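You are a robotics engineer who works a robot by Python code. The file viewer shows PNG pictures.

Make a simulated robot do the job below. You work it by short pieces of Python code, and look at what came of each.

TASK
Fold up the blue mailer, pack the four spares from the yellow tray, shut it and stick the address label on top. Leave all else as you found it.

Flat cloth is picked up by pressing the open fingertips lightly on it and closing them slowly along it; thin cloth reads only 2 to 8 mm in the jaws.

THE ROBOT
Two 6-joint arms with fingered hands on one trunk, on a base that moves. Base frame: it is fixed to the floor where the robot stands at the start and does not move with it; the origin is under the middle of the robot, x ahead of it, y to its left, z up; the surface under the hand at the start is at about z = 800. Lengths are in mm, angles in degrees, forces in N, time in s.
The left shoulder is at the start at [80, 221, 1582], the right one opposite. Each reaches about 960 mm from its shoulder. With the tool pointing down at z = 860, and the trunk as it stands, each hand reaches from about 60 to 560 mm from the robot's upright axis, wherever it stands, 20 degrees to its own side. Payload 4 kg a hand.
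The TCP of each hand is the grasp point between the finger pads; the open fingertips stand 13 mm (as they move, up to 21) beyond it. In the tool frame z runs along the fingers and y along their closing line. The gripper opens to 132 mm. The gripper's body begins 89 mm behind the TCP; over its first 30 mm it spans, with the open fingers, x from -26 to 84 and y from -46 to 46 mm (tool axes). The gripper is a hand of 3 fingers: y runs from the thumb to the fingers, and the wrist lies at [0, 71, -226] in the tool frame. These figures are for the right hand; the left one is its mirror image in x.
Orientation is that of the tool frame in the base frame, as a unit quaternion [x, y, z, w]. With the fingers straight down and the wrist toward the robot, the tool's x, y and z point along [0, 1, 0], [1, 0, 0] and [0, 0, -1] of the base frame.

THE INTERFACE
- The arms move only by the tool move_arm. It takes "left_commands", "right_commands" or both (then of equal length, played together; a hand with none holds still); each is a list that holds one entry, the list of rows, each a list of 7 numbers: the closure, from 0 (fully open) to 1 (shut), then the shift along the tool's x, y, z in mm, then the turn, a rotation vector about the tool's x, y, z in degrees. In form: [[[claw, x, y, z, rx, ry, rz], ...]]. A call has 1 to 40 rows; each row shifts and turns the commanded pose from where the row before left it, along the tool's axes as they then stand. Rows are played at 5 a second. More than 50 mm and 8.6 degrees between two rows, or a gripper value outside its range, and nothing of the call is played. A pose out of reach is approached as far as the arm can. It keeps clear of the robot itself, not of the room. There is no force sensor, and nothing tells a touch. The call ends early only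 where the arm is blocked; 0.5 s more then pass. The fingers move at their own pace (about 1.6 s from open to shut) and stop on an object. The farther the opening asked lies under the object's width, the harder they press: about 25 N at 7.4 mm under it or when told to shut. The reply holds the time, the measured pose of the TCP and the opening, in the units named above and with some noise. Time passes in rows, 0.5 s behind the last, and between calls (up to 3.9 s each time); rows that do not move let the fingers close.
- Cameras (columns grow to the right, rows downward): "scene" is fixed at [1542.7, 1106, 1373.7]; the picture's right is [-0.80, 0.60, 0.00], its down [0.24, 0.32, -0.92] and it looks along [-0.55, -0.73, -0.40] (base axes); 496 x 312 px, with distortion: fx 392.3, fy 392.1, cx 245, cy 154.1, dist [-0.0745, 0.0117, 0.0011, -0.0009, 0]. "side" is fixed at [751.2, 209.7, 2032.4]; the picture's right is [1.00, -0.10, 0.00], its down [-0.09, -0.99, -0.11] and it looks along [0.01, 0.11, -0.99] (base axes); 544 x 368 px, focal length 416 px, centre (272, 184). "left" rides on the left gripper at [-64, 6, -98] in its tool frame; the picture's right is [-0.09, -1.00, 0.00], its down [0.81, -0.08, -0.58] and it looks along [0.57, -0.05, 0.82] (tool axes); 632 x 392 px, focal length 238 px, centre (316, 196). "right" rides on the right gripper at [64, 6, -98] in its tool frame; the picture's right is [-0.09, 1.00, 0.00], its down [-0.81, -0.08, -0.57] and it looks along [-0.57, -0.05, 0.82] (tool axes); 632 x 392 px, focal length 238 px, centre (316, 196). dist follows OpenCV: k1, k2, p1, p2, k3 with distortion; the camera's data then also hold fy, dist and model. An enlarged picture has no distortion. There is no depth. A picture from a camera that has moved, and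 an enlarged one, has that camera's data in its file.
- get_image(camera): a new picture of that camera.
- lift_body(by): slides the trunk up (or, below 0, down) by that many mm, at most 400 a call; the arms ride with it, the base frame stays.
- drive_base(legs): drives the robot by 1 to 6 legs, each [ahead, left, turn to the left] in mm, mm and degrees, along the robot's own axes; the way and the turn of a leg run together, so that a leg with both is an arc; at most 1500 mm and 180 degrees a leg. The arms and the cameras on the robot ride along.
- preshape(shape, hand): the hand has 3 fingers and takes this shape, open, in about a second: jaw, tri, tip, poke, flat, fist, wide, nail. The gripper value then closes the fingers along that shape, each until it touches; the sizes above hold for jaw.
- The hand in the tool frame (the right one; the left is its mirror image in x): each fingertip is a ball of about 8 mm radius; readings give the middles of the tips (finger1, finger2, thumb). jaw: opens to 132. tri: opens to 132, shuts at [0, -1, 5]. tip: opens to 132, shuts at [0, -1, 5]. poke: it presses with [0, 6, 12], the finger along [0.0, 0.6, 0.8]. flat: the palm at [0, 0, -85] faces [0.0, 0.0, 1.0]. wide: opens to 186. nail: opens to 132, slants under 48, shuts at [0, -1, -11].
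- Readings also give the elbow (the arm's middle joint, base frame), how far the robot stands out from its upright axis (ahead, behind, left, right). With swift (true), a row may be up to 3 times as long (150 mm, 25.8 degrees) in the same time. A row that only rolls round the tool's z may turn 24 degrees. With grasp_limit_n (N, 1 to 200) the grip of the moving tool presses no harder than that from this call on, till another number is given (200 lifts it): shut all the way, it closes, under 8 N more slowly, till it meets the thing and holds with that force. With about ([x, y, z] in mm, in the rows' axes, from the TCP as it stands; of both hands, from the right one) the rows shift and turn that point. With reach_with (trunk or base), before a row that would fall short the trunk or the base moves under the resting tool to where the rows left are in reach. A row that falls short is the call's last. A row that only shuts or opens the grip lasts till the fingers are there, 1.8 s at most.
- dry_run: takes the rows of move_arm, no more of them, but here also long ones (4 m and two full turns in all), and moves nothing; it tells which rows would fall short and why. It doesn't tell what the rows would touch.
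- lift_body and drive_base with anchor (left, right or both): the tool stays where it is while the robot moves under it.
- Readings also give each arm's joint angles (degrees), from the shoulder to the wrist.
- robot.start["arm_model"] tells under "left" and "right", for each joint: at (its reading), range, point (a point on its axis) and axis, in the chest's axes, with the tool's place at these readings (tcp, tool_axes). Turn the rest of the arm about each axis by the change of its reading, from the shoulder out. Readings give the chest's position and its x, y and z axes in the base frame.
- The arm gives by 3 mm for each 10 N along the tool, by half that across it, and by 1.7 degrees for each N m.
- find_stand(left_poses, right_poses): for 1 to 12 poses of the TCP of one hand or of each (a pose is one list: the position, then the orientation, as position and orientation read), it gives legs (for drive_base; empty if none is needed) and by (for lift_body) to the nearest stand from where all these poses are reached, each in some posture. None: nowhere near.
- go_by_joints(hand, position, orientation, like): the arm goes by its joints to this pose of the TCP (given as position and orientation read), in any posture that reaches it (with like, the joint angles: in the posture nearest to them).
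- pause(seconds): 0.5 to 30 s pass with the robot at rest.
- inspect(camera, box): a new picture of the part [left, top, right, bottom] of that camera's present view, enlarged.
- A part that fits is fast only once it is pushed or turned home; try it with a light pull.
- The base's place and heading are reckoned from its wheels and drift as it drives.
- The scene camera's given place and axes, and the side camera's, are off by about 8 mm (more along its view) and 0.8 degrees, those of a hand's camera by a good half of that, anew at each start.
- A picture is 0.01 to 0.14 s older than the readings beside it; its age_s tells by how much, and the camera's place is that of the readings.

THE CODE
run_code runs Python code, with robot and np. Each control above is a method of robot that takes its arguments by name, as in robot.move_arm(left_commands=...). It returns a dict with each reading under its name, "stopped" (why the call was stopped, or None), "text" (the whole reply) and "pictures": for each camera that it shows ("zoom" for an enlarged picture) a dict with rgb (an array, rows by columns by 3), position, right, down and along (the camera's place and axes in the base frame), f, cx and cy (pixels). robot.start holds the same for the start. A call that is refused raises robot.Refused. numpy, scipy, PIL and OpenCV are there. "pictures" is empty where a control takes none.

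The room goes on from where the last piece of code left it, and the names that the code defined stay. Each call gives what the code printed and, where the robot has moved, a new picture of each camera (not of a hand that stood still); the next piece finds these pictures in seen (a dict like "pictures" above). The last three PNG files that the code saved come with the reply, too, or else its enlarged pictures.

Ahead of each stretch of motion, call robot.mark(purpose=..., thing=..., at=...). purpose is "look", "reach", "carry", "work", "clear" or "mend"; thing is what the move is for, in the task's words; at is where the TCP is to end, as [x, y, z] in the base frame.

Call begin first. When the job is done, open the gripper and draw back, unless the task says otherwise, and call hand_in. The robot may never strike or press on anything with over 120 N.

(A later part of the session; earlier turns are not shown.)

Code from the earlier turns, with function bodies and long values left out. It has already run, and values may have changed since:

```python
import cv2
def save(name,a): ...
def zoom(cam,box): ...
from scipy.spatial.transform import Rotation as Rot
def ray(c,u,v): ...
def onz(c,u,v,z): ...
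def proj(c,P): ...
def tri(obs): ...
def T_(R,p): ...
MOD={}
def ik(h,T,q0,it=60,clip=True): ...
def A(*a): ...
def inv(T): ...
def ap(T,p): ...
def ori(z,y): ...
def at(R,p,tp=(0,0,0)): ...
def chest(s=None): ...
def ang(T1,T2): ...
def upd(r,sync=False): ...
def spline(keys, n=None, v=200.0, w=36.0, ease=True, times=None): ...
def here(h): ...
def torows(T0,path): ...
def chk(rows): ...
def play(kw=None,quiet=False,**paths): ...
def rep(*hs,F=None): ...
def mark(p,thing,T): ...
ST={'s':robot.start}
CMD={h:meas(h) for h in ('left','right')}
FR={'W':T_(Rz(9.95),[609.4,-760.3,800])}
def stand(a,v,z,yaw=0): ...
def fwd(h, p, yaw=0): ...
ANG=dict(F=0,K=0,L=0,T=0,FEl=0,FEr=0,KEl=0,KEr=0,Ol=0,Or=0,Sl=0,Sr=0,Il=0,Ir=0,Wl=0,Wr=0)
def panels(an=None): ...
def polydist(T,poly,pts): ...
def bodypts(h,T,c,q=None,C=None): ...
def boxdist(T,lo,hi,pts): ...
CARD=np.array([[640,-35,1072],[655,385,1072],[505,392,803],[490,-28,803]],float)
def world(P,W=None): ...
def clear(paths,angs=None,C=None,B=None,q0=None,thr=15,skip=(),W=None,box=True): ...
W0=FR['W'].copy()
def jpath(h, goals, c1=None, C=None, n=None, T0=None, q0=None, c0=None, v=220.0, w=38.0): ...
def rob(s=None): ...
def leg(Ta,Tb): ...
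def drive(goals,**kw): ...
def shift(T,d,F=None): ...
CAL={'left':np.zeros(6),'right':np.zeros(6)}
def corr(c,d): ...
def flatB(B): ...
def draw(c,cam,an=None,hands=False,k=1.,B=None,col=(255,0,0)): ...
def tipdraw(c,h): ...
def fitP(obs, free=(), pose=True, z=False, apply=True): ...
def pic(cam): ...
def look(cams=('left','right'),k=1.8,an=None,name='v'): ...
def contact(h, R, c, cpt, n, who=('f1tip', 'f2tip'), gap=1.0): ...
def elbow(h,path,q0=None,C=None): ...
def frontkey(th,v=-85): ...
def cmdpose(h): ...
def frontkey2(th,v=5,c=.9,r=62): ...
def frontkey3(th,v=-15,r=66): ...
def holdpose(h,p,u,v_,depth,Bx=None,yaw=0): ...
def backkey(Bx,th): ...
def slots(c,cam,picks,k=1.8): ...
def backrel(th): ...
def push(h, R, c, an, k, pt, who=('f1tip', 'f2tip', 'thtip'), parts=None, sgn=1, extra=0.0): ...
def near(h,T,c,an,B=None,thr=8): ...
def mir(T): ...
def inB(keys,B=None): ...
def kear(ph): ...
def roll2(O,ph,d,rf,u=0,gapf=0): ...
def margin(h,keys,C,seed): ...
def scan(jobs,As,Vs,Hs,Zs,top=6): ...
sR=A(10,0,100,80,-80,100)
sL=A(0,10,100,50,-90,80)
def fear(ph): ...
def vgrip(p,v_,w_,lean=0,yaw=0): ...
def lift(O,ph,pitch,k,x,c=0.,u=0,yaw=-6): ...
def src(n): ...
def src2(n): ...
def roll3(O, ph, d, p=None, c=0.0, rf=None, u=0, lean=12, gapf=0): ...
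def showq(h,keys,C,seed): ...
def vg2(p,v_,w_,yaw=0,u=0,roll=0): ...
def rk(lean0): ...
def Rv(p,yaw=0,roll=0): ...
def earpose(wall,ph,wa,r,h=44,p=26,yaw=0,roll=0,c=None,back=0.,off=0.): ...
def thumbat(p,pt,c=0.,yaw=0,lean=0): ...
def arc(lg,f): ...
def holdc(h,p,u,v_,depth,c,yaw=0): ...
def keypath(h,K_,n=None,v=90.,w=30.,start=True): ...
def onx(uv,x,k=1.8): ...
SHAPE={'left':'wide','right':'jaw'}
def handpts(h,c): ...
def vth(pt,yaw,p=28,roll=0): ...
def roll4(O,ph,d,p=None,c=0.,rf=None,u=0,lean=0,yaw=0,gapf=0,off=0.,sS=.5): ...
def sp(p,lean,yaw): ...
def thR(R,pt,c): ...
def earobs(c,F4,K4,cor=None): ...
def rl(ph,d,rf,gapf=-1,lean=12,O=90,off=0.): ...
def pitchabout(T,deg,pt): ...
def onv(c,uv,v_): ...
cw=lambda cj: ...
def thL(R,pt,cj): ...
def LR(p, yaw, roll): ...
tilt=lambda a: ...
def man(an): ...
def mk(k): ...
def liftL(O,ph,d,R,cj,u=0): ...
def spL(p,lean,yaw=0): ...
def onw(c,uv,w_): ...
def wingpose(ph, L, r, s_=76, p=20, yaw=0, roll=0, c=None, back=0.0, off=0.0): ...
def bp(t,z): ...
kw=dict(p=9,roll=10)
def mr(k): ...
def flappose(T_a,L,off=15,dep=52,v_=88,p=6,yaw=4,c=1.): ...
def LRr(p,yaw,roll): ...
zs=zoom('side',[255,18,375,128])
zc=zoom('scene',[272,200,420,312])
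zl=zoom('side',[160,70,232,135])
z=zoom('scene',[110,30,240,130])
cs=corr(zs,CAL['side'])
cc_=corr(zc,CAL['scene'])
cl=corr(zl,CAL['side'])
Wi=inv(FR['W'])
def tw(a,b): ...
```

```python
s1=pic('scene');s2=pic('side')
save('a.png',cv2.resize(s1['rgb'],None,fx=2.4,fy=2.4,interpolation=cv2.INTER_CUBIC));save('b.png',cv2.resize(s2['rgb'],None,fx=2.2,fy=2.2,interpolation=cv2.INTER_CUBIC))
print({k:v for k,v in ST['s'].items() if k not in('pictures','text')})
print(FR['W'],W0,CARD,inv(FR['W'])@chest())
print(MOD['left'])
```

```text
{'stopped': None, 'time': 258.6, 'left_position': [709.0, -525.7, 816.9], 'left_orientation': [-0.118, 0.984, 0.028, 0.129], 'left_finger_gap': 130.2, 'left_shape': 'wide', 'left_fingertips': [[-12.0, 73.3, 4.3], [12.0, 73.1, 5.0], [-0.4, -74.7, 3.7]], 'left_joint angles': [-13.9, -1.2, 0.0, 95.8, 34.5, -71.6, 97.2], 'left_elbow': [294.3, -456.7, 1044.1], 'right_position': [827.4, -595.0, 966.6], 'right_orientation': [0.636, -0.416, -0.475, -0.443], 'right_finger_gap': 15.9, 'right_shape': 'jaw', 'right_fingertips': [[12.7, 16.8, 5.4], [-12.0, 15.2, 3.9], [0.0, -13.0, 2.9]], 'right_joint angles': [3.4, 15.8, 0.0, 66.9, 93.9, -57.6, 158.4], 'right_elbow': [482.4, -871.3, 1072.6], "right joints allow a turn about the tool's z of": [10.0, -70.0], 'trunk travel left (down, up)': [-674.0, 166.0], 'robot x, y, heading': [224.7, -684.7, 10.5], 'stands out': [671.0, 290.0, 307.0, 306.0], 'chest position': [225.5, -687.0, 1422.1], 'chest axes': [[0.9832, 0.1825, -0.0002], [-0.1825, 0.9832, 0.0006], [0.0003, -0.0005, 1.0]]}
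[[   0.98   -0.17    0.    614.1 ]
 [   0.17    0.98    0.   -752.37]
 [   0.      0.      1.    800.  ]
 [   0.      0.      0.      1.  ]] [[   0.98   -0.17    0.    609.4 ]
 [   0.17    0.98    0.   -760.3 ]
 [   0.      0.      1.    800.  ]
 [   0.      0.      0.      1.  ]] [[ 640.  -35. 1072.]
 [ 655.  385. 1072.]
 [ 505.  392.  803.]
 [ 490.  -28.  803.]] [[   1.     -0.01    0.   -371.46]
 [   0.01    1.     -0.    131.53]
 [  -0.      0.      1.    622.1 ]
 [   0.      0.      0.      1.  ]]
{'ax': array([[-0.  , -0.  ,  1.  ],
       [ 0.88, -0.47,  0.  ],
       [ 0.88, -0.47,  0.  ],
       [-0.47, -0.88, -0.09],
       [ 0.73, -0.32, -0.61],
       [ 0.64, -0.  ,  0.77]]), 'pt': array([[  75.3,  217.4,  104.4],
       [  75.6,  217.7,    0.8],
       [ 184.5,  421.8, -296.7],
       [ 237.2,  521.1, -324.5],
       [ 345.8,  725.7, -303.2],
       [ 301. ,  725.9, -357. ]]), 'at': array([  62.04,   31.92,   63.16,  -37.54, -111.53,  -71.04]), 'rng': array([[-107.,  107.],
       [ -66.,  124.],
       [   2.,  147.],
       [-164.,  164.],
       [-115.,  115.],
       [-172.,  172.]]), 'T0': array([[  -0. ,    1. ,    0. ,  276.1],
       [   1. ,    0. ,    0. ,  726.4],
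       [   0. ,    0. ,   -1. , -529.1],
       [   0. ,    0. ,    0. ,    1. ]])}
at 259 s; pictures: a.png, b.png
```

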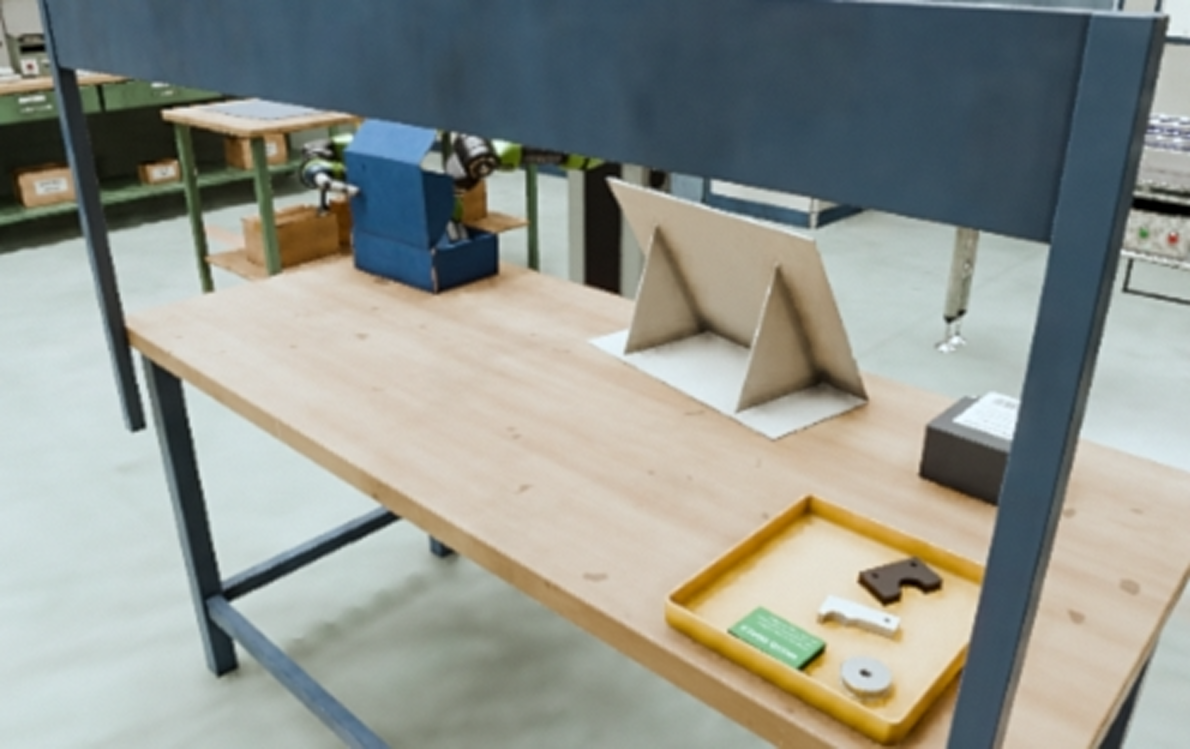

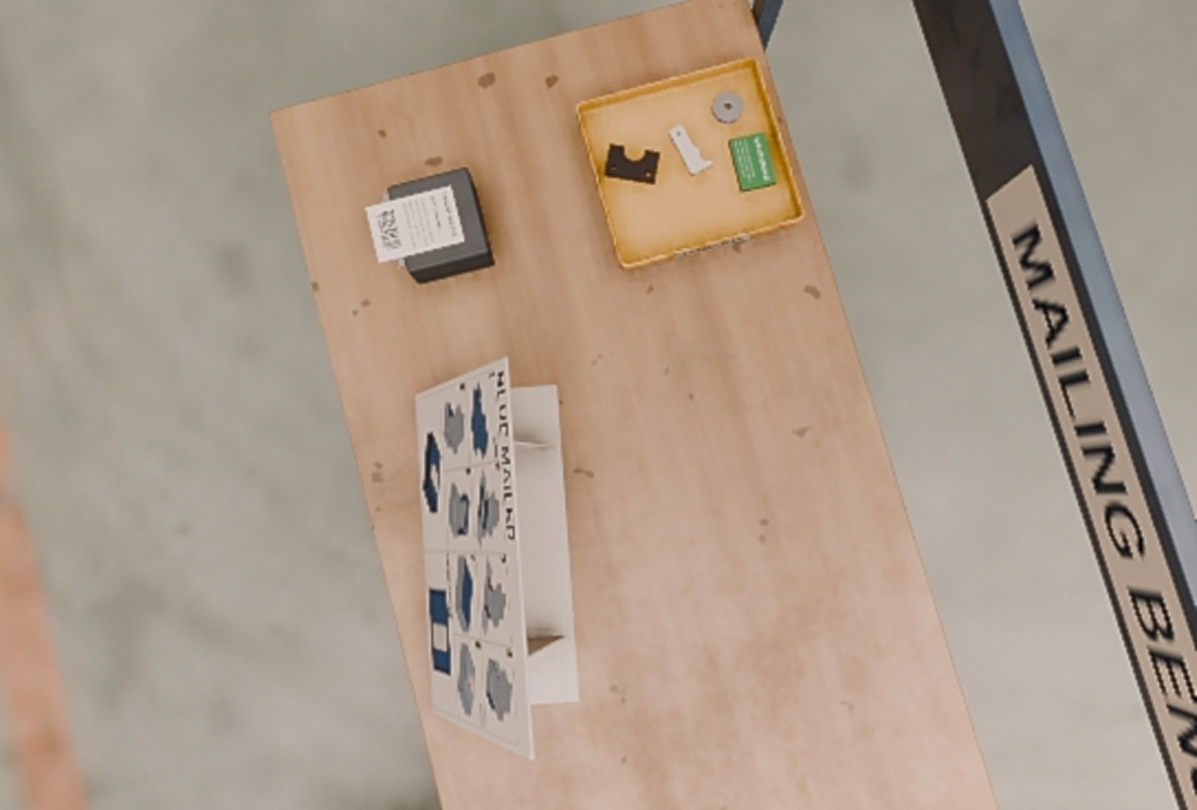

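```python
c1=corr(s1,CAL['scene']);c2=corr(s2,CAL['side'])
for n,p in dict(post=(135,430),farleg=(222,675),farlegL=(207,668),farlegR=(238,668),nearleg=(442,557),nearL=(430,552),nearR=(455,552)).items(): print(n,ap(Wi,onz(c1,p[0]/2.4,p[1]/2.4,0)))
for n,p in dict(c_nl=(271,112),e_l=(720,0),e_far=(765,55),e_near=(440,808)).items(): print(n,ap(Wi,onz(c2,p[0]/2.2,p[1]/2.2,800)))
for z in (1150,1200,1250,1350,1400): print(z,ap(Wi,onz(c2,912/2.2,0,z)),ap(Wi,onz(c2,1168/2.2,808/2.2,z)),ap(Wi,onz(c1,1047/2.4,243/2.4,z)),ap(Wi,onz(c1,60/2.4,68/2.4,z)))
print('card tops',[ap(Wi,tri([(c1,a[0]/2.4,a[1]/2.4),(c2,b[0]/2.2,b[1]/2.2)])[0]) for a,b in (((815,240),(507,357)),((607,178),(533,758)))])
zz=zoom('scene',[360,140,450,230]);save('a.png',cv2.resize(zz['rgb'],None,fx=2,fy=2,interpolation=cv2.INTER_CUBIC));zd=zz
zr=zoom('scene',[200,40,300,140]);save('b.png',cv2.resize(zr['rgb'],None,fx=2,fy=2,interpolation=cv2.INTER_CUBIC))
```

```text
post [  310.93 -1209.27  -800.  ]
farleg [ 652.4    52.42 -800.  ]
farlegL [ 664.85    9.31 -800.  ]
farlegR [ 617.67   56.66 -800.  ]
nearleg [  57.78   48.96 -800.  ]
nearL [  65.23   10.   -800.  ]
nearR [  21.33   55.57 -800.  ]
c_nl [  -8.63 1572.24    0.  ]
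e_l [ 646.43 1568.33    0.  ]
e_far [ 685.32 1472.49    0.  ]
e_near [ -6.64 600.15   0.  ]
1150 [ 734.71 1333.41  350.  ] [728.21 515.06 350.  ] [ 365.95 1408.52  350.  ] [ 411.57 -906.53  350.  ]
1200 [ 709.53 1310.03  400.  ] [703.4  538.02 400.  ] [ 554.96 1463.66  400.  ] [ 590.61 -345.67  400.  ]
1250 [ 684.35 1286.64  450.  ] [678.59 560.98 450.  ] [ 743.97 1518.8   450.  ] [769.66 215.19 450.  ]
1350 [ 633.99 1239.87  550.  ] [628.96 606.9  550.  ] [1121.99 1629.09  550.  ] [1127.75 1336.9   550.  ]
1400 [ 608.81 1216.49  600.  ] [604.15 629.86 600.  ] [1311.   1684.23  600.  ] [1306.79 1897.76  600.  ]
card tops [array([ 237.88, 1100.6 ,  263.74]), array([161.38, 690.75, 265.12])]
at 259 s; pictures: a.png, b.png
```

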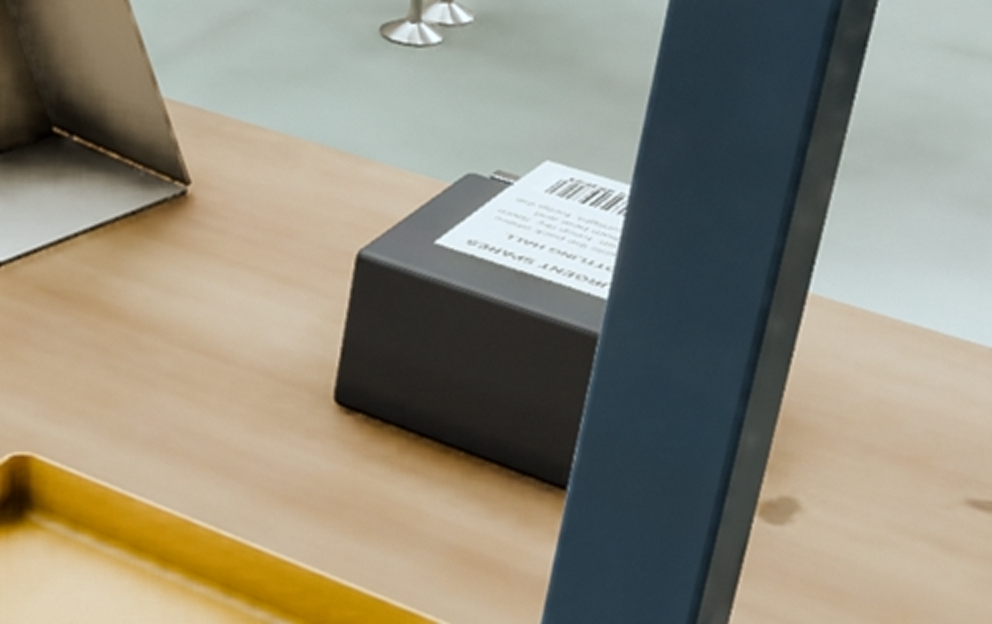

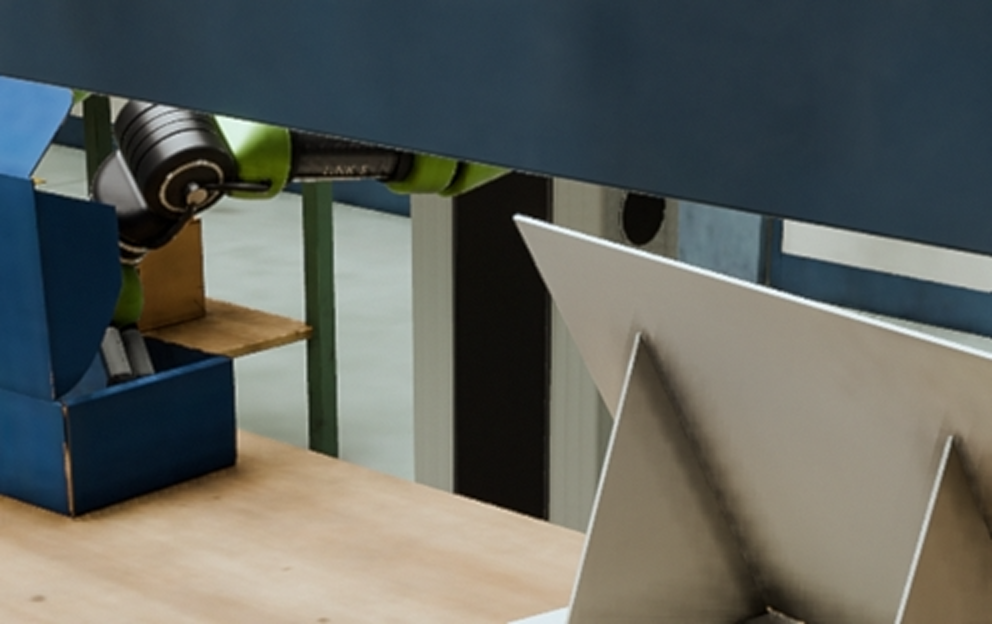

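```python
cr=corr(zr,CAL['scene']);cd=corr(zd,CAL['scene'])
def onW(c,u,v_,ax,val):
    o,d=ray(c,u,v_);o=ap(Wi,o);d=Wi[:3,:3]@d;return o+d*(val-o[ax])/d[ax]
print('slot centre',onW(cr,501/2,400/2,1,133))
a0=onW(cr,501/2,400/2,1,133)[0]
for px in (413,455,548,590,678): print(px,onW(cr,px/2,400/2,0,a0))
for a,b in (((276,559),(548,161)),((714,449),(434,243)),((836,500),(357,252)),((428,605),(470,173)),((870,568),(336,402))):
    P,r=tri([(cl,a[0]/2,a[1]/2),(cd,b[0]/2,b[1]/2)]);print(a,ap(Wi,P),r)
```

```text
slot centre [-435.31  133.    -91.55]
413 [-435.31   13.39 -116.08]
455 [-435.31   71.54 -104.15]
548 [-435.31  193.51  -79.15]
590 [-435.31  245.72  -68.44]
678 [-435.31  349.83  -47.1 ]
(276, 559) [  99.11 1298.15   75.68] [0.8, 0.8]
(714, 449) [ 212.73 1296.32   76.01] [0.2, 0.2]
(836, 500) [ 239.27 1275.66   74.4 ] [0.2, 0.2]
(428, 605) [ 132.97 1277.16   74.52] [0.9, 0.9]
(870, 568) [ 240.15 1277.33    3.41] [0.1, 0.1]
at 259 s; pictures: none, as the robot has not moved
```

```python
W=FR['W']
def down(h,ydir,tilt=0.,tdir=0.):
    # tool z down (leaning 'tilt' deg toward azimuth tdir), tool y along azimuth ydir (deg), in the frame of use
    R=ori([0,0,-1],[np.cos(np.radians(ydir)),np.sin(np.radians(ydir)),0])
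    ax=A(np.sin(np.radians(tdir)),-np.cos(np.radians(tdir)),0)
    return Rot.from_rotvec(ax*np.radians(tilt)).as_matrix()@R
print(down('left',90,10,0)[:,2],fwd('left',80)[:,2])
def cardclr(h,T,c,q,C):
    P,N=bodypts(h,T,c,q,C);return world(P)['card'].min()
def bestik(h,T,C):
    out=[]
    for j7 in (-100,0,100):
        q,e=ik(h,inv(C)@T,[0,20,70,10,-80,j7],50)
        if e<1: out.append(q)
        if out: break
    return out[0] if out else None
cands={'green':('left',(620.8,1321.4),[87.3,-92.7]),'pulley':('left',(609.7,1405.4),[55,180,-130]),
       'bracket':('right',(458,1358),[-115.5]),'lever':('right',(537,1362),[12,192,102,-78])}
for a,v_,hd,z in [(-150,1240,0,1300),(-150,1240,0,1380),(-100,1240,0,1400),(-200,1250,0,1250),(-60,1240,0,1450),(-150,1260,-10,1330)]:
    C=stand(a,v_,z,hd);print('---',a,v_,hd,z)
    for n,(h,p,ys) in cands.items():
        for y in ys:
            T=W@at(down(h,y,6,0),[p[0],p[1],13],[0,0,4.5]);q=bestik(h,T,C)
            print('  ',n,y,None if q is None else (q.round(0),'card %.0f'%cardclr(h,T,.6,q,C)))
```

```text
[ 0.17  0.   -0.98] [ 0.17  0.   -0.98]
--- -150 1240 0 1300
   green 87.3 None
   green -92.7 None
   pulley 55 None
   pulley 180 None
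   pulley -130 (array([ -10.,   42.,   52.,  -37.,  -70., -113.]), 'card 223')
   bracket -115.5 (array([-30.,  28.,  76.,  21., -67., 142.]), 'card -18')
   lever 12 None
   lever 192 (array([ -33.,   40.,   56.,  -19.,  -54., -154.]), 'card 10')
   lever 102 None
   lever -78 (array([-25.,  53.,  32.,  38., -74.,  93.]), 'card -7')
--- -150 1240 0 1380
   green 87.3 None
   green -92.7 None
   pulley 55 None
   pulley 180 (array([  -5.,   37.,   48.,   -6.,  -39., -172.]), 'card 254')
   pulley -130 (array([ -10.,   47.,   30.,  -43.,  -56., -100.]), 'card 229')
   bracket -115.5 (array([-30.,  28.,  64.,  23., -55., 136.]), 'card 8')
   lever 12 None
   lever 192 (array([ -33.,   43.,   36.,  -25.,  -39., -146.]), 'card 36')
   lever 102 None
   lever -78 None
--- -100 1240 0 1400
   green 87.3 None
   green -92.7 None
   pulley 55 None
   pulley 180 (array([  -6.,   26.,   62.,   -6.,  -43., -172.]), 'card 255')
   pulley -130 (array([ -11.,   33.,   51.,  -40.,  -63., -105.]), 'card 230')
   bracket -115.5 (array([-33.,  20.,  72.,  21., -54., 140.]), 'card -3')
   lever 12 None
   lever 192 (array([ -35.,   33.,   51.,  -25.,  -44., -145.]), 'card 15')
   lever 102 None
   lever -78 (array([-27.,  46.,  29.,  40., -65.,  88.]), 'card 35')
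--- -200 1250 0 1250
   green 87.3 None
   green -92.7 None
   pulley 55 None
   pulley 180 None
   pulley -130 (array([ -10.,   56.,   34.,  -38.,  -67., -110.]), 'card 224')
   bracket -115.5 (array([-27.,  37.,  71.,  22., -71., 140.]), 'card -11')
   lever 12 None
   lever 192 (array([ -29.,   49.,   47.,  -17.,  -53., -158.]), 'card 24')
   lever 102 None
   lever -78 None
--- -60 1240 0 1450
   green 87.3 (array([ -7.,  43.,  26.,  44., -67.,  74.]), 'card 275')
   green -92.7 None
   pulley 55 None
   pulley 180 (array([  -6.,   20.,   63.,   -7.,  -37., -170.]), 'card 260')
   pulley -130 (array([ -12.,   27.,   53.,  -42.,  -60., -101.]), 'card 235')
   bracket -115.5 (array([-36.,  16.,  70.,  21., -48., 140.]), 'card -6')
   lever 12 None
   lever 192 (array([ -38.,   29.,   50.,  -30.,  -40., -138.]), 'card 16')
   lever 102 None
   lever -78 (array([-28.,  39.,  32.,  41., -61.,  87.]), 'card 48')
--- -150 1260 -10 1330
   green 87.3 (array([  4.,  48.,  38.,  40., -80.,  86.]), 'card 251')
   green -92.7 None
   pulley 55 (array([ 10.,  60.,  14.,  32., -93.,  49.]), 'card 304')
   pulley 180 None
   pulley -130 (array([  -1.,   34.,   61.,  -37.,  -71., -113.]), 'card 227')
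   bracket -115.5 (array([-37.,  33.,  63.,  24., -60., 136.]), 'card 14')
   lever 12 None
   lever 192 (array([ -40.,   49.,   33.,  -21.,  -41., -152.]), 'card 42')
   lever 102 None
   lever -78 None
at 259 s; pictures: none, as the robot has not moved
```

```python
def dn(h,ydir,tilt=0.):
    # tool down, y along azimuth ydir, leaning about tool y so that the fingers point to the camera's side
    return fwd(h,90-tilt,ydir-(90 if h=='left' else -90))
def reach(h,T,C):
    s=ap(C,MOD[h]['pt'][1]);return np.linalg.norm(ap(T,[0,71,-226])-s)
G0={'pulley':('left',(609.7,1405.4),140,5),'green':('left',(620.8,1321.4),87.3,8),'bracket':('right',(458,1358),-115.5,3),'lever':('right',(542.5,1362),-78,8)}
for a,v_,hd,z in [(-40,1235,0,1470),(-20,1235,0,1480),(-20,1235,0,1500),(0,1235,0,1500),(0,1235,0,1520),(-20,1245,-6,1490),(-20,1245,-6,1510),(-40,1245,-10,1490),(-20,1245,-10,1510),(-40,1250,-15,1490),(-80,1260,-15,1450),(-120,1280,-20,1420)]:
    C=stand(a,v_,z,hd);o=[]
    for n,(h,p,y,tl) in G0.items():
        T=W@at(dn(h,y,tl),[p[0],p[1],13],[0,0,4.5]);q=bestik(h,T,C)
        o.append('%s r%.0f '%(n[:3],reach(h,T,C))+('-' if q is None else 'e%.0f j7 %.0f card %.0f'%(q[2],q[5],cardclr(h,T,.6,q,C))))
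    L=ap(inv(stand(a,v_,800,hd))@W,[[20,1515,0],[62,1515,0]])
    print((a,v_,hd,z),'leg',L[:,:2].round(0).tolist(),' | '.join(o))
```

```text
(-40, 1235, 0, 1470) leg [[60.0, 280.0], [102.0, 280.0]] pul r664 e58 j7 127 card 273 | gre r705 e36 j7 75 card 268 | bra r640 e67 j7 142 card -5 | lev r707 e35 j7 85 card 48
(-20, 1235, 0, 1480) leg [[40.0, 280.0], [82.0, 280.0]] pul r655 e61 j7 128 card 273 | gre r696 e42 j7 76 card 267 | bra r636 e68 j7 144 card -10 | lev r699 e40 j7 87 card 42
(-20, 1235, 0, 1500) leg [[40.0, 280.0], [82.0, 280.0]] pul r669 e56 j7 125 card 276 | gre r709 e33 j7 71 card 276 | bra r650 e63 j7 142 card -4 | lev r712 e30 j7 81 card 74
(0, 1235, 0, 1500) leg [[20.0, 280.0], [62.0, 280.0]] pul r654 e62 j7 126 card 275 | gre r694 e44 j7 75 card 270 | bra r639 e67 j7 145 card -11 | lev r699 e40 j7 86 card 52
(0, 1235, 0, 1520) leg [[20.0, 280.0], [62.0, 280.0]] pul r668 e56 j7 123 card 279 | gre r707 e34 j7 70 card 280 | bra r653 e62 j7 143 card -1 | lev r712 e30 j7 80 card 85
(-20, 1245, -6, 1490) leg [[12.0, 273.0], [53.0, 277.0]] pul r646 e65 j7 128 card 274 | gre r686 e48 j7 77 card 267 | bra r655 e62 j7 140 card 1 | lev r721 e15 j7 74 card 106
(-20, 1245, -6, 1510) leg [[12.0, 273.0], [53.0, 277.0]] pul r660 e60 j7 125 card 277 | gre r699 e40 j7 73 card 274 | bra r669 e56 j7 137 card 10 | lev r733 -
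(-40, 1245, -10, 1490) leg [[12.0, 276.0], [54.0, 284.0]] pul r650 e63 j7 126 card 270 | gre r689 e46 j7 76 card 264 | bra r678 e52 j7 135 card 15 | lev r747 -
(-20, 1245, -10, 1510) leg [[-7.0, 273.0], [34.0, 280.0]] pul r650 e63 j7 125 card 272 | gre r688 e47 j7 75 card 268 | bra r679 e51 j7 135 card 17 | lev r745 -
(-40, 1250, -15, 1490) leg [[-11.0, 271.0], [30.0, 282.0]] pul r637 e68 j7 126 card 266 | gre r676 e53 j7 77 card 258 | bra r690 e46 j7 131 card 25 | lev r761 -
(-80, 1260, -15, 1450) leg [[31.0, 272.0], [71.0, 283.0]] pul r640 e67 j7 130 card 269 | gre r682 e50 j7 80 card 257 | bra r688 e47 j7 131 card 27 | lev r765 -
(-120, 1280, -20, 1420) leg [[51.0, 269.0], [91.0, 283.0]] pul r641 e67 j7 133 card 271 | gre r685 e48 j7 82 card 257 | bra r708 e34 j7 123 card 48 | lev r791 -
at 259 s; pictures: none, as the robot has not moved
```

```python
res=[]
for z in (1422,1490):
  for hd in (0,-6,-10,-14,-18):
    for a in range(-200,-10,20):
        # v from the leg's clearance
        for v_ in range(1320,1200,-5):
            L=ap(inv(stand(a,v_,800,hd))@W,[[20,1515,0],[62,1515,0]])
            if L[:,1].min()>=278: break
        C=stand(a,v_,z,hd);o={}
        for n in ('pulley','bracket'):
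            h,p,y,tl=G0[n];T=W@at(dn(h,y,tl),[p[0],p[1],13],[0,0,4.5]);o[n]=(h,T,reach(h,T,C))
        if max(x[2] for x in o.values())>710: continue
        h,T,r=o['bracket'];q=bestik(h,T,C)
        if q is None: continue
        print((a,v_,hd,z),'r %.0f %.0f'%(o['pulley'][2],r),'card %.0f'%cardclr(h,T,.6,q,C),q.round(0));break
def cg(h,gap):
    cj=float(np.clip(1-(gap/2)/66,0,1));return cw(cj) if SHAPE[h]=='wide' else cj
an0=dict(ANG,Wr=85,Wl=90,T=47,L=3)
for n,h,u,v_,p,gap in (('bracket','right',16,42,76,40),('pulley','left',-42,48,87,56),('green','left',14,-42,76,84),('lever','right',-34,-38,84,80)):
    T=at(fwd(h,p),[u,v_,11],[0,0,4.5]);print(n,near(h,T,cg(h,gap),an0,thr=25))
# heights of the parts
for n,top,bot in (('lever',(541,1396.8),(636,364)),('green',(598.4,1359.3),(478,393)),('bracket',(501.4,1366.7),(612,288)),('bracket2',(436.7,1396.4),(745,250))):
    print(n,onW(cc_,bot[0]/2,bot[1]/2,0,top[0]))
```

```text
(-120, 1235, 0, 1422) r 699 662 card 10 [-32.  27.  58.  23. -52. 137.]
(-140, 1250, -6, 1422) r 698 690 card 28 [-35.  35.  46.  27. -48. 131.]
(-140, 1260, -10, 1422) r 686 699 card 36 [-38.  38.  40.  29. -47. 128.]
(-120, 1260, -14, 1422) r 658 698 card 34 [-42.  37.  41.  29. -47. 129.]
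(-120, 1265, -18, 1422) r 647 708 card 42 [-45.  42.  33.  31. -45. 125.]
(-80, 1235, 0, 1490) r 707 678 card 15 [-34.  24.  52.  26. -42. 135.]
(-100, 1245, -6, 1490) r 705 705 card 39 [-38.  33.  36.  31. -38. 126.]
(-80, 1250, -10, 1490) r 679 701 card 36 [-42.  32.  39.  31. -38. 127.]
(-60, 1245, -14, 1490) r 654 702 card 34 [-46.  32.  38.  30. -38. 128.]
(-40, 1240, -18, 1490) r 630 702 card 32 [-51.  32.  38.  30. -38. 129.]
bracket ['B-f2tip -1', 'L-cam 13', 'FEl-th 20', 'KEl-th 18', 'Ol-th 21', 'Sl-th 25', 'Il-th 15']
pulley ['B-f2tip 1', 'F-f2 17', 'FEl-f1 7', 'Ol-f2 11', 'Sl-f1 15', 'Il-f2 5', 'Wl-wrist 22']
green ['B-f2tip -1', 'L-cam 15', 'FEr-th 12', 'KEr-th 11', 'Or-th 12', 'Sr-th 16', 'Ir-th 6']
lever ['B-f2tip 0', 'F-f2 21', 'FEr-f2 14', 'Or-f1 16', 'Sr-f1 18', 'Ir-f1 10']
lever [ 541.   1397.69    6.82]
green [ 598.4  1359.06    4.86]
bracket [ 501.4  1366.99    5.77]
bracket2 [ 436.7  1396.88    5.73]
at 259 s; pictures: none, as the robot has not moved
```

```python
rel=[wingpose(140,4,44,s_=80,back=3,**kw),wingpose(110,5,47,s_=80,back=12,**kw),wingpose(88,5,50,s_=80,c=.4,off=8,**kw)]
relr=[mr(k) for k in rel]
for h in CMD:
    T=cmdpose(h);print(h,(T[:3,3]-CMD[h][:3,3]).round(2),ang(T,CMD[h]));CMD[h]=T
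for k in relr: print(k[0][:3,3].round(0),round(k[1],2),near('right',k[0],k[1],dict(ANG,**k[2])))
Rb=rob();print(inv(W)@Rb)
def rp(R,x,y,z,Rb=None): return (rob() if Rb is None else Rb)@T_(R,[x,y,z])
carL=T_(dn('left',140+10,3),[520,290,1140]);carR=T_(dn('right',-115.5+10,3),[440,-70,1140])
TL=shift(Rb@carL,[0,0,-68]);TR=shift(Rb@carR,[0,0,-68])
p1,an1=keypath('right',relr,v=70,w=25)
B=FR['B']
out1=shift(B@relr[-1][0],[-12,-60,20],B)
pj=jpath('right',[out1,shift(rp(dn('right',-95,20),440,-230,1050),[0,0,0]),TR],c1=cg('right',50),T0=p1[-1][0],c0=p1[-1][1])
pR=p1+pj
up1=shift(CMD['left'],[-8,0,60],B);up2=shift(CMD['left'],[-50,15,150],B)
pL=[here('left')]*(len(p1)-1)+spline([here('left'),(up1,.35),(up2,.5),(TL,cg('left',56))],v=200,w=32)
angs=[dict(ANG,**a) for a in an1]+[dict(ANG,Wr=85)]*60
print(len(p1),len(pR),len(pL),chk(torows(CMD['left'],pL)),chk(torows(CMD['right'],pR)))
qe=clear(dict(left=pL,right=pR),angs,thr=25,skip=('B','table'))
```

```text
left [-0.08  0.75 -0.53] 0.04693363576369248
right [-0.82 -0.09  0.08] 0.03534085751551335
[ 75. -90. 166.] 0.75 ['L-thtip 3', 'Wr-f1tip -0']
[  72. -111.  167.] 0.59 ['Wr-f2tip -0']
[  83. -138.  169.] 0.4 ['Wr-f2tip 8']
[[   1.     -0.01    0.   -371.85]
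 [   0.01    1.      0.    133.93]
 [   0.      0.      1.   -800.  ]
 [   0.      0.      0.      1.  ]]
7 31 22 (np.float64(42.42112301318902), np.float64(5.833023808219063)) (np.float64(41.40220739496243), np.float64(7.15389979784579))
left n 31 max err 0.0 qmin [ -13.   -5.   94.   26. -104.   95.] qmax [ 15.  14. 132.  36. -71. 148.] end [  15.   14.  123.   26. -104.  148.] maxstep 8
right n 31 max err 0.0 qmin [ -15.   -3.   64.   35. -113.  102.] qmax [ 17.  18. 138.  94. -57. 162.] end [ -15.    9.  131.   35. -111.  141.] maxstep 10
  near: l body-F 22@0; l fing-F 23@0; l tip-FEl 24@0; l fing-Il 22@0; l tip-Il 20@0; l fing-T 20@18; r fing-L 5@0; r tip-L 1@0; r fing-Wr -7@0; r tip-Wr -1@1
at 259 s; pictures: scene, side
```

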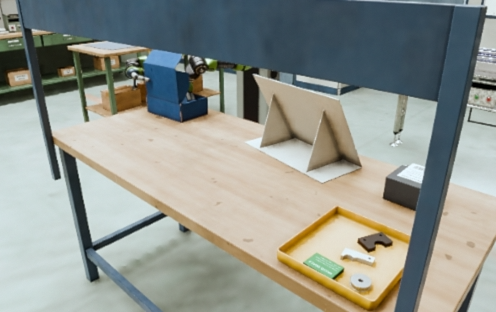

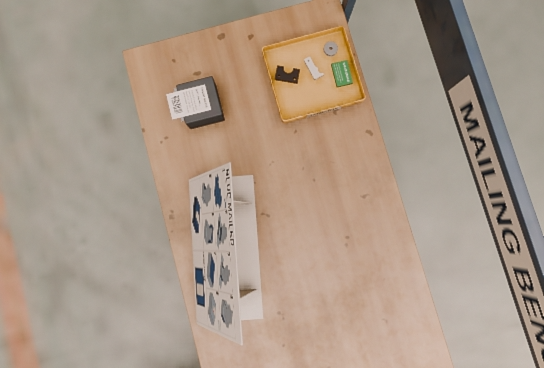

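```python
def drivecheck(G0_,G1,zc_,poses,box=True,an=None):
    # poses: hand poses in the robot frame
    lg=leg(G0_,G1);best={}
    C0=shift(G0_,[0,0,zc_]);PP={}
    for h,(T,c) in poses.items():
        q=bestik(h,G0_@T,C0);P,N=bodypts(h,G0_@T,c,q,C0);PP[h]=(np.c_[ap(inv(G0_),P[:,:3]),P[:,3]],N);print(h,q.round(0))
    pan=panels(an)
    for f in np.linspace(0,1,41):
        G=G0_@arc(lg,f)
        for h,(P,N) in PP.items():
            Q=np.c_[ap(G,P[:,:3]),P[:,3]];ds=world(Q);ds['beam']=boxdist(W,(695,-50,430),(760,1620,800),Q[:,:3])-Q[:,3]
            if box: ds['box']=np.min([polydist(FR['B']@T,poly,Q[:,:3])-Q[:,3] for T,poly in pan.values()],0)
            for k,d in ds.items():
                if d.min()<best.get((h,k),(1e9,))[0]: best[(h,k)]=(round(d.min()),N[d.argmin()],round(f,2))
        for nm,pts in (('legL',[[20,1515,0],[62,1515,0],[20,1560,0]]),('legR',[[20,55,0],[62,55,0],[20,10,0]])):
            L=ap(inv(G)@W,pts);d=np.hypot(np.maximum(np.maximum(L[:,0]-275,-290-L[:,0]),0),np.maximum(abs(L[:,1])-245,0)).min()
            if d<best.get(nm,(1e9,))[0]: best[nm]=(round(d),round(f,2))
    print(lg);print(best)
def GS(a,v_,hd): G=stand(a,v_,800,hd);G[2,3]=0;return G
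carL=T_(dn('left',140+10,8),[540,290,1140]);carR=T_(dn('right',-115.5+10,18),[460,-70,1140])
G1=GS(-80,1250,-10)
drivecheck(rob(),G1,1490,dict(left=(carL,.6),right=(carR,.6)),an=dict(Wr=85))
TL=shift(Rb@carL,[0,0,-68]);TR=shift(Rb@carR,[0,0,-68])
pj=jpath('right',[out1,rp(dn('right',-85,35),465,-200,1035),TR],c1=cg('right',50),T0=p1[-1][0],c0=p1[-1][1])
pR=p1+pj
up1=shift(CMD['left'],[-8,0,60],B);up2=shift(CMD['left'],[-55,20,140],B);up3=T_(Rot.from_rotvec([0,0,.6]).as_matrix()@CMD['left'][:3,:3],ap(B,[-75,150,225]))
pL=[here('left')]*(len(p1)-1)+spline([here('left'),(up1,.35),(up2,.5),(up3,.65),(TL,cg('left',56))],v=200,w=32)
print(len(p1),len(pR),len(pL),chk(torows(CMD['left'],pL)),chk(torows(CMD['right'],pR)),(inv(B)@TL)[:3,3],(inv(B)@TR)[:3,3])
qe=clear(dict(left=pL,right=pR),angs,thr=35,skip=('B','table'))
```

```text
left [  12.   15.  122.   21. -100.  146.]
right [ -19.    4.  135.   24. -101.  131.]
[199.20626857144995, 1137.9199786582928, -10.549999999999999]
{('left', 'table'): (279, np.str_('arm'), np.float64(1.0)), ('left', 'card'): (62, np.str_('f2tip'), np.float64(0.25)), ('left', 'beam'): (146, np.str_('cam'), np.float64(1.0)), ('left', 'box'): (108, np.str_('thtip'), np.float64(0.0)), ('right', 'table'): (259, np.str_('arm'), np.float64(1.0)), ('right', 'card'): (78, np.str_('f2tip'), np.float64(0.62)), ('right', 'beam'): (290, np.str_('cam'), np.float64(1.0)), ('right', 'box'): (50, np.str_('f1tip'), np.float64(0.25)), 'legL': (33, np.float64(1.0)), 'legR': (90, np.float64(0.18))}
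7 33 21 (np.float64(43.44042606339505), np.float64(6.1941959392534125)) (np.float64(35.304106350043654), np.float64(7.386951793596305)) [ 30.42 234.36 271.21] [ -69.54 -120.62  271.21]
left n 33 max err 0.0 qmin [ -13.   -9.   94.   21. -101.   95.] qmax [ 12.  15. 138.  36. -71. 146.] end [  12.   15.  122.   21. -100.  146.] maxstep 9
right n 33 max err 0.0 qmin [ -20.  -10.   64.   23. -101.   82.] qmax [ 17.  18. 136.  94. -57. 161.] end [ -20.    4.  135.   23. -101.  131.] maxstep 11
  near: l body-F 22@0; l fing-F 23@0; l tip-F 30@9; l fing-FEl 25@0; l tip-FEl 24@0; l fing-Il 22@0; l tip-Il 20@0; l fing-KEl 27@0; l tip-KEl 26@0; l fing-Ol 28@0; l tip-Ol 26@0; l fing-Sl 29@8; l tip-Sl 28@8; r fing-L 5@0; r tip-L 1@0; r fing-Wr -7@0; r tip-Wr -1@1
at 259 s; pictures: none, as the robot has not moved
```

```python
mark('clear','blue mailer',TR)
ST['bad']=False
r=play(left=pL,right=pR,kw=dict(grasp_limit_n=200))
ANG['Wr']=85
if not ST['bad']:
    mark('reach','spares in the yellow tray',shift(TL,[0,0,68]))
    r=upd(robot.lift_body(by=68))
    for h in CMD: CMD[h]=cmdpose(h)
    rep()
o=look(('left','right'))
z=zoom('scene',[110,30,240,130]);save('v_scene.png',draw(z,'scene',k=2))
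```

```text
left tcp [ 31.17 234.12 272.31] err [ 0.76 -0.24  1.1 ] ang 0.2 gap 56.2 q [  11.   15.  123.   20. -101.  146.] 
   tips [[7.9, 264.9, 269.0], [-5.1, 244.0, 265.5], [62.2, 213.3, 268.1]]
right tcp [ -67.97 -120.7   272.51] err [ 1.57 -0.08  1.3 ] ang 0.3 gap 50.6 q [ -19.    4.  137.   24. -101.  131.] 
   tips [[-66.8, -157.2, 271.2], [-87.7, -149.6, 264.3], [-56.5, -89.6, 268.7]]
t 266.5 chest z 1422.3
left tcp [ 31.56 234.44 340.51] err [ 0.12  0.02 -0.36] ang 0.2 gap 56.2 q [  11.   15.  123.   20. -101.  146.] 
   tips [[8.2, 265.2, 337.2], [-4.8, 244.3, 333.7], [62.6, 213.7, 336.3]]
right tcp [ -67.65 -120.67  338.01] err [ 0.24  0.14 -1.43] ang 0.2 gap 50.6 q [ -19.    4.  136.   24. -101.  131.] 
   tips [[-66.5, -157.1, 336.7], [-87.4, -149.6, 329.8], [-56.2, -89.6, 334.2]]
t 267.9 chest z 1489.3
at 268 s; pictures: scene, right, left, side, v_left.png, v_right.png, v_scene.png
```

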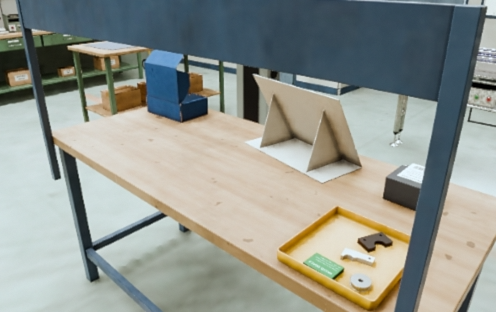

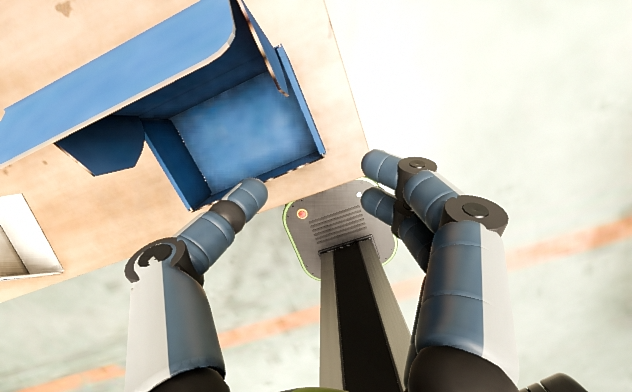

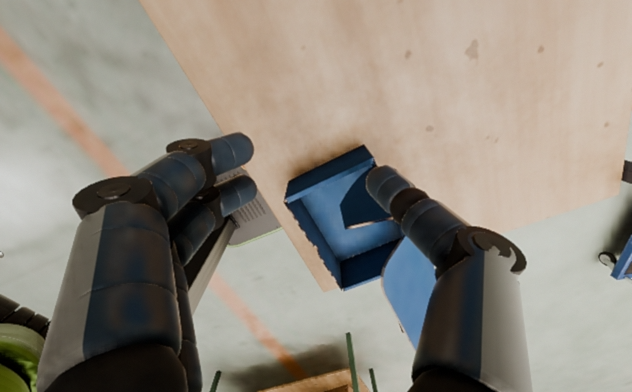

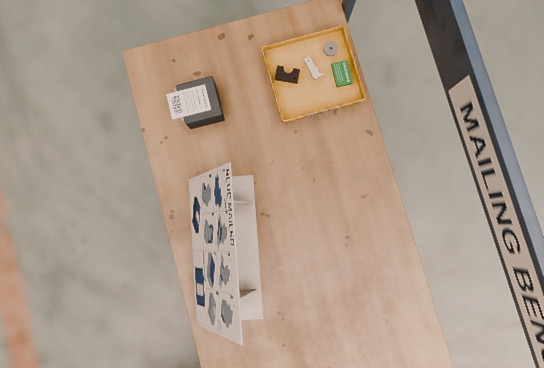

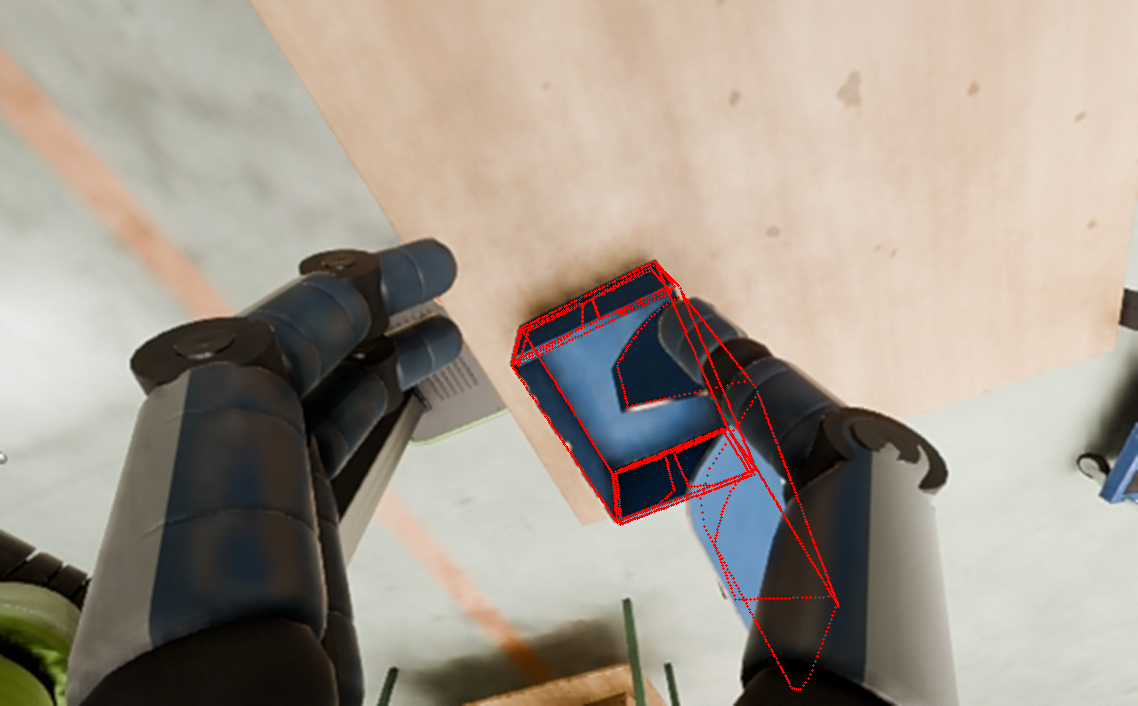

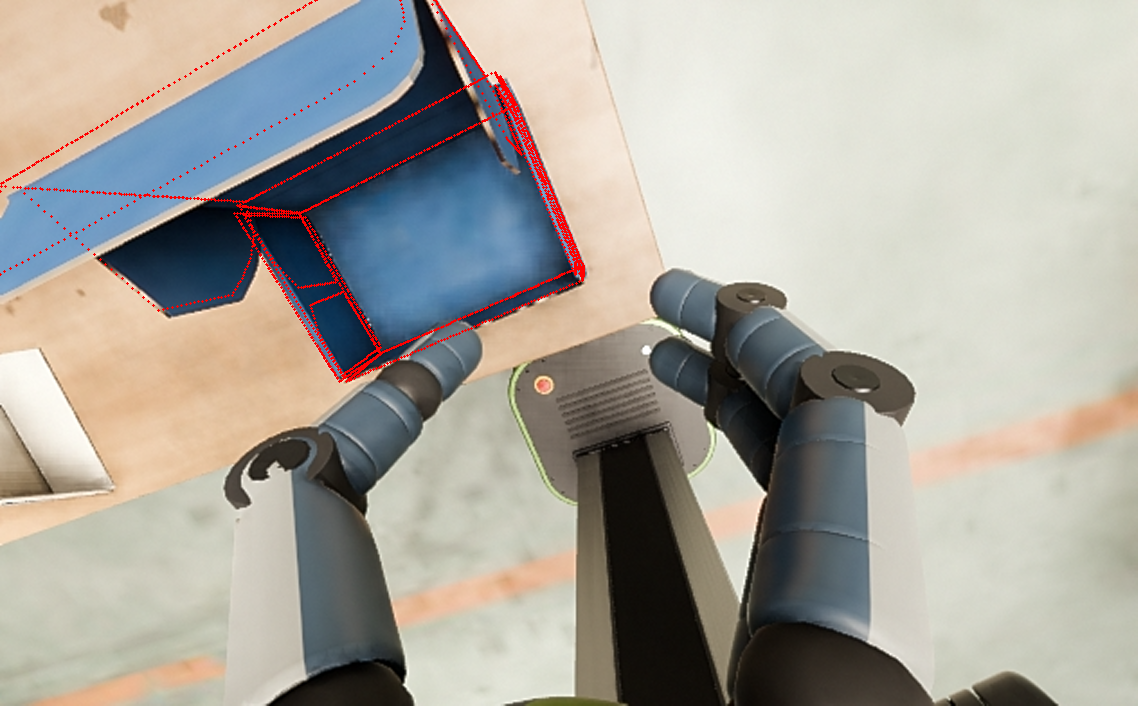

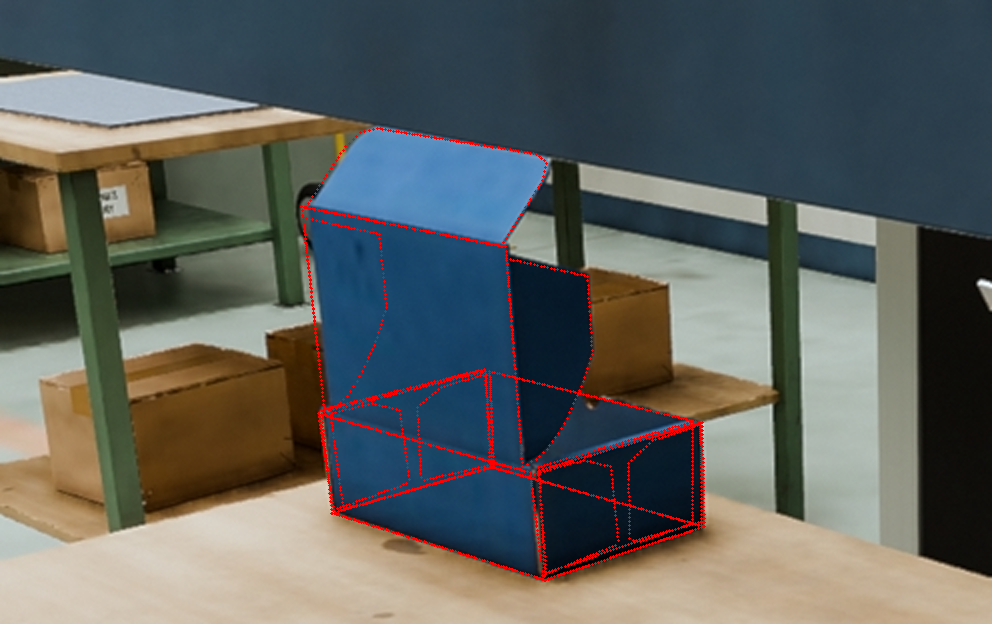

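```python
Lp,Rp=o['left'],o['right'];k=1.8
obs=[(Rp,'right',(170/k,316/k),'Wl',(291,187.5)),(Rp,'right',(243/k,300/k),'Wl',(234,187.5)),(Rp,'right',(516/k,172/k),'Wr',(291,-187.5)),(Rp,'right',(420/k,68/k),'T',(324+71,-103)),
(Lp,'left',(627/k,411/k),'Wl',(291,187.5)),(Lp,'left',(613/k,371/k),'Wl',(234,187.5)),(z,'scene',(507/2,246/2),'L',(324,114)),(z,'scene',(305/2,207/2),'L',(324,-114)),(z,'scene',(547/2,160/2),'T',(324+71,103))]
fitP(obs,free=('L','T','Wl','Wr'),pose=False,apply=False)
ref0=dict(L=Lp,R=Rp,z=z,B=FR['B'].copy(),rob=rob())
mark('reach','spares in the yellow tray',G1@carL)
r=drive([G1])
for h in CMD: CMD[h]=cmdpose(h)
rep(F=W)
```

```text
fitP d [0. 0. 0. 0.] {'L': 5.5, 'T': 43.4, 'Wl': 92.8, 'Wr': 87.7} res [ 1.8  2.9 10.6  6.6  3.3  2.8  4.4  3.6  4.2]
box in W [150.31 193.26   0.79] yaw 3.7
legs [[199.2, 1137.9, -10.5]]
STOPPED: stopped in leg 1: the robot was blocked (the scanner: something stands in the base's way); the commanded pose is now the measured one
robot in W [ -94.3  1223.57] [309.8, 436.5, 0.9]
left tcp [ 488.04 1424.26  340.5 ] err [ 0.2  -0.24 -1.22] ang 0.1 gap 56.2 q [  11.   15.  123.   20. -101.  146.] 
   tips [[468.0, 1457.2, 337.2], [452.9, 1437.8, 333.7], [516.8, 1400.4, 336.3]]
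right tcp [ 352.   1079.99  341.3 ] err [-0.77 -1.25  1.3 ] ang 0.1 gap 50.6 q [ -19.    4.  137.   24. -101.  131.] 
   tips [[349.4, 1043.6, 340.0], [329.3, 1053.3, 333.2], [366.6, 1109.7, 337.5]]
t 278.2 chest z 1488.5
at 278 s; pictures: scene, right, left, side
```

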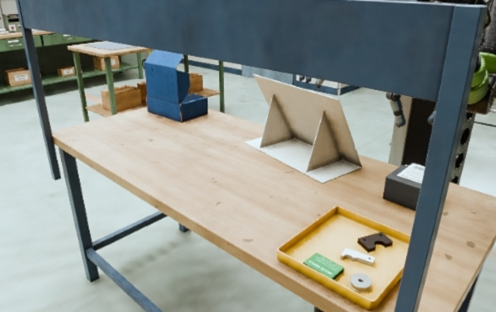

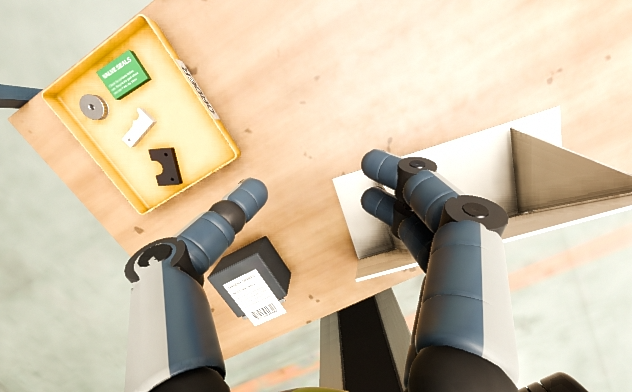

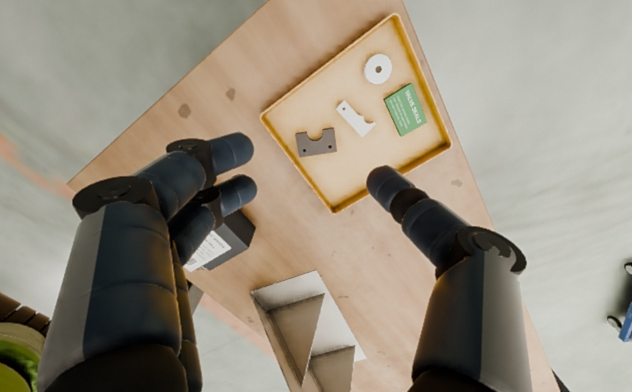

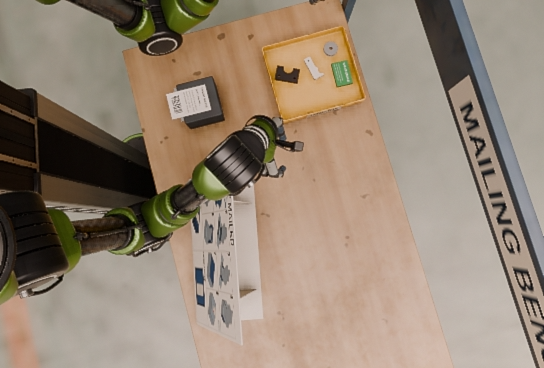

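```python
FE={'pul':(609.7,1405.4,16.9),'levh':(532.5,1385.3,17),'brh1':(433.9,1363.5,16.7),'brh2':(477.5,1342.9,16.7),
'g1':(598.4,1359.3,16.3),'g2':(646.8,1357.6,16.3),'g3':(643.3,1283.2,16.3),'g4':(594.7,1285.4,16.3),
'b1':(436.7,1396.4,16.7),'b2':(501.4,1366.7,16.7),'b3':(482.2,1328,16.7),'b4':(418.4,1357.6,16.7),
'l1':(521.3,1393.4,17),'l2':(541,1396.8,17),'l3':(566.6,1332.2,17),'l4':(535.8,1325.1,17),
'lab1':(99.1,1298.2,76),'lab2':(212.7,1296.3,76)}
FR['Wt']=W.copy()
def drawF(c,cam,k=2.,F=None,names=None):
    im=cv2.resize(np.ascontiguousarray(c['rgb']),None,fx=k,fy=k,interpolation=cv2.INTER_CUBIC);c=corr(c,CAL[cam]);F=FR['Wt'] if F is None else F
    for n,p in FE.items():
        if names and n not in names: continue
        u=proj(c,ap(F,p))*k
        if abs(u).max()<4000: cv2.drawMarker(im,(int(round(u[0])),int(round(u[1]))),(255,0,0),cv2.MARKER_CROSS,9,1);cv2.putText(im,n,(int(u[0])+5,int(u[1])-5),0,.4,(0,0,255),1)
    return im
zL=zoom('left',[270,45,450,165]);zR=zoom('right',[40,40,220,200])
print(zL['rgb'].shape,zR['rgb'].shape)
save('a.png',drawF(zL,'left'));save('b.png',drawF(zR,'right'))
```

```text
(392, 632, 3) (392, 632, 3)
at 278 s; pictures: a.png, b.png
```

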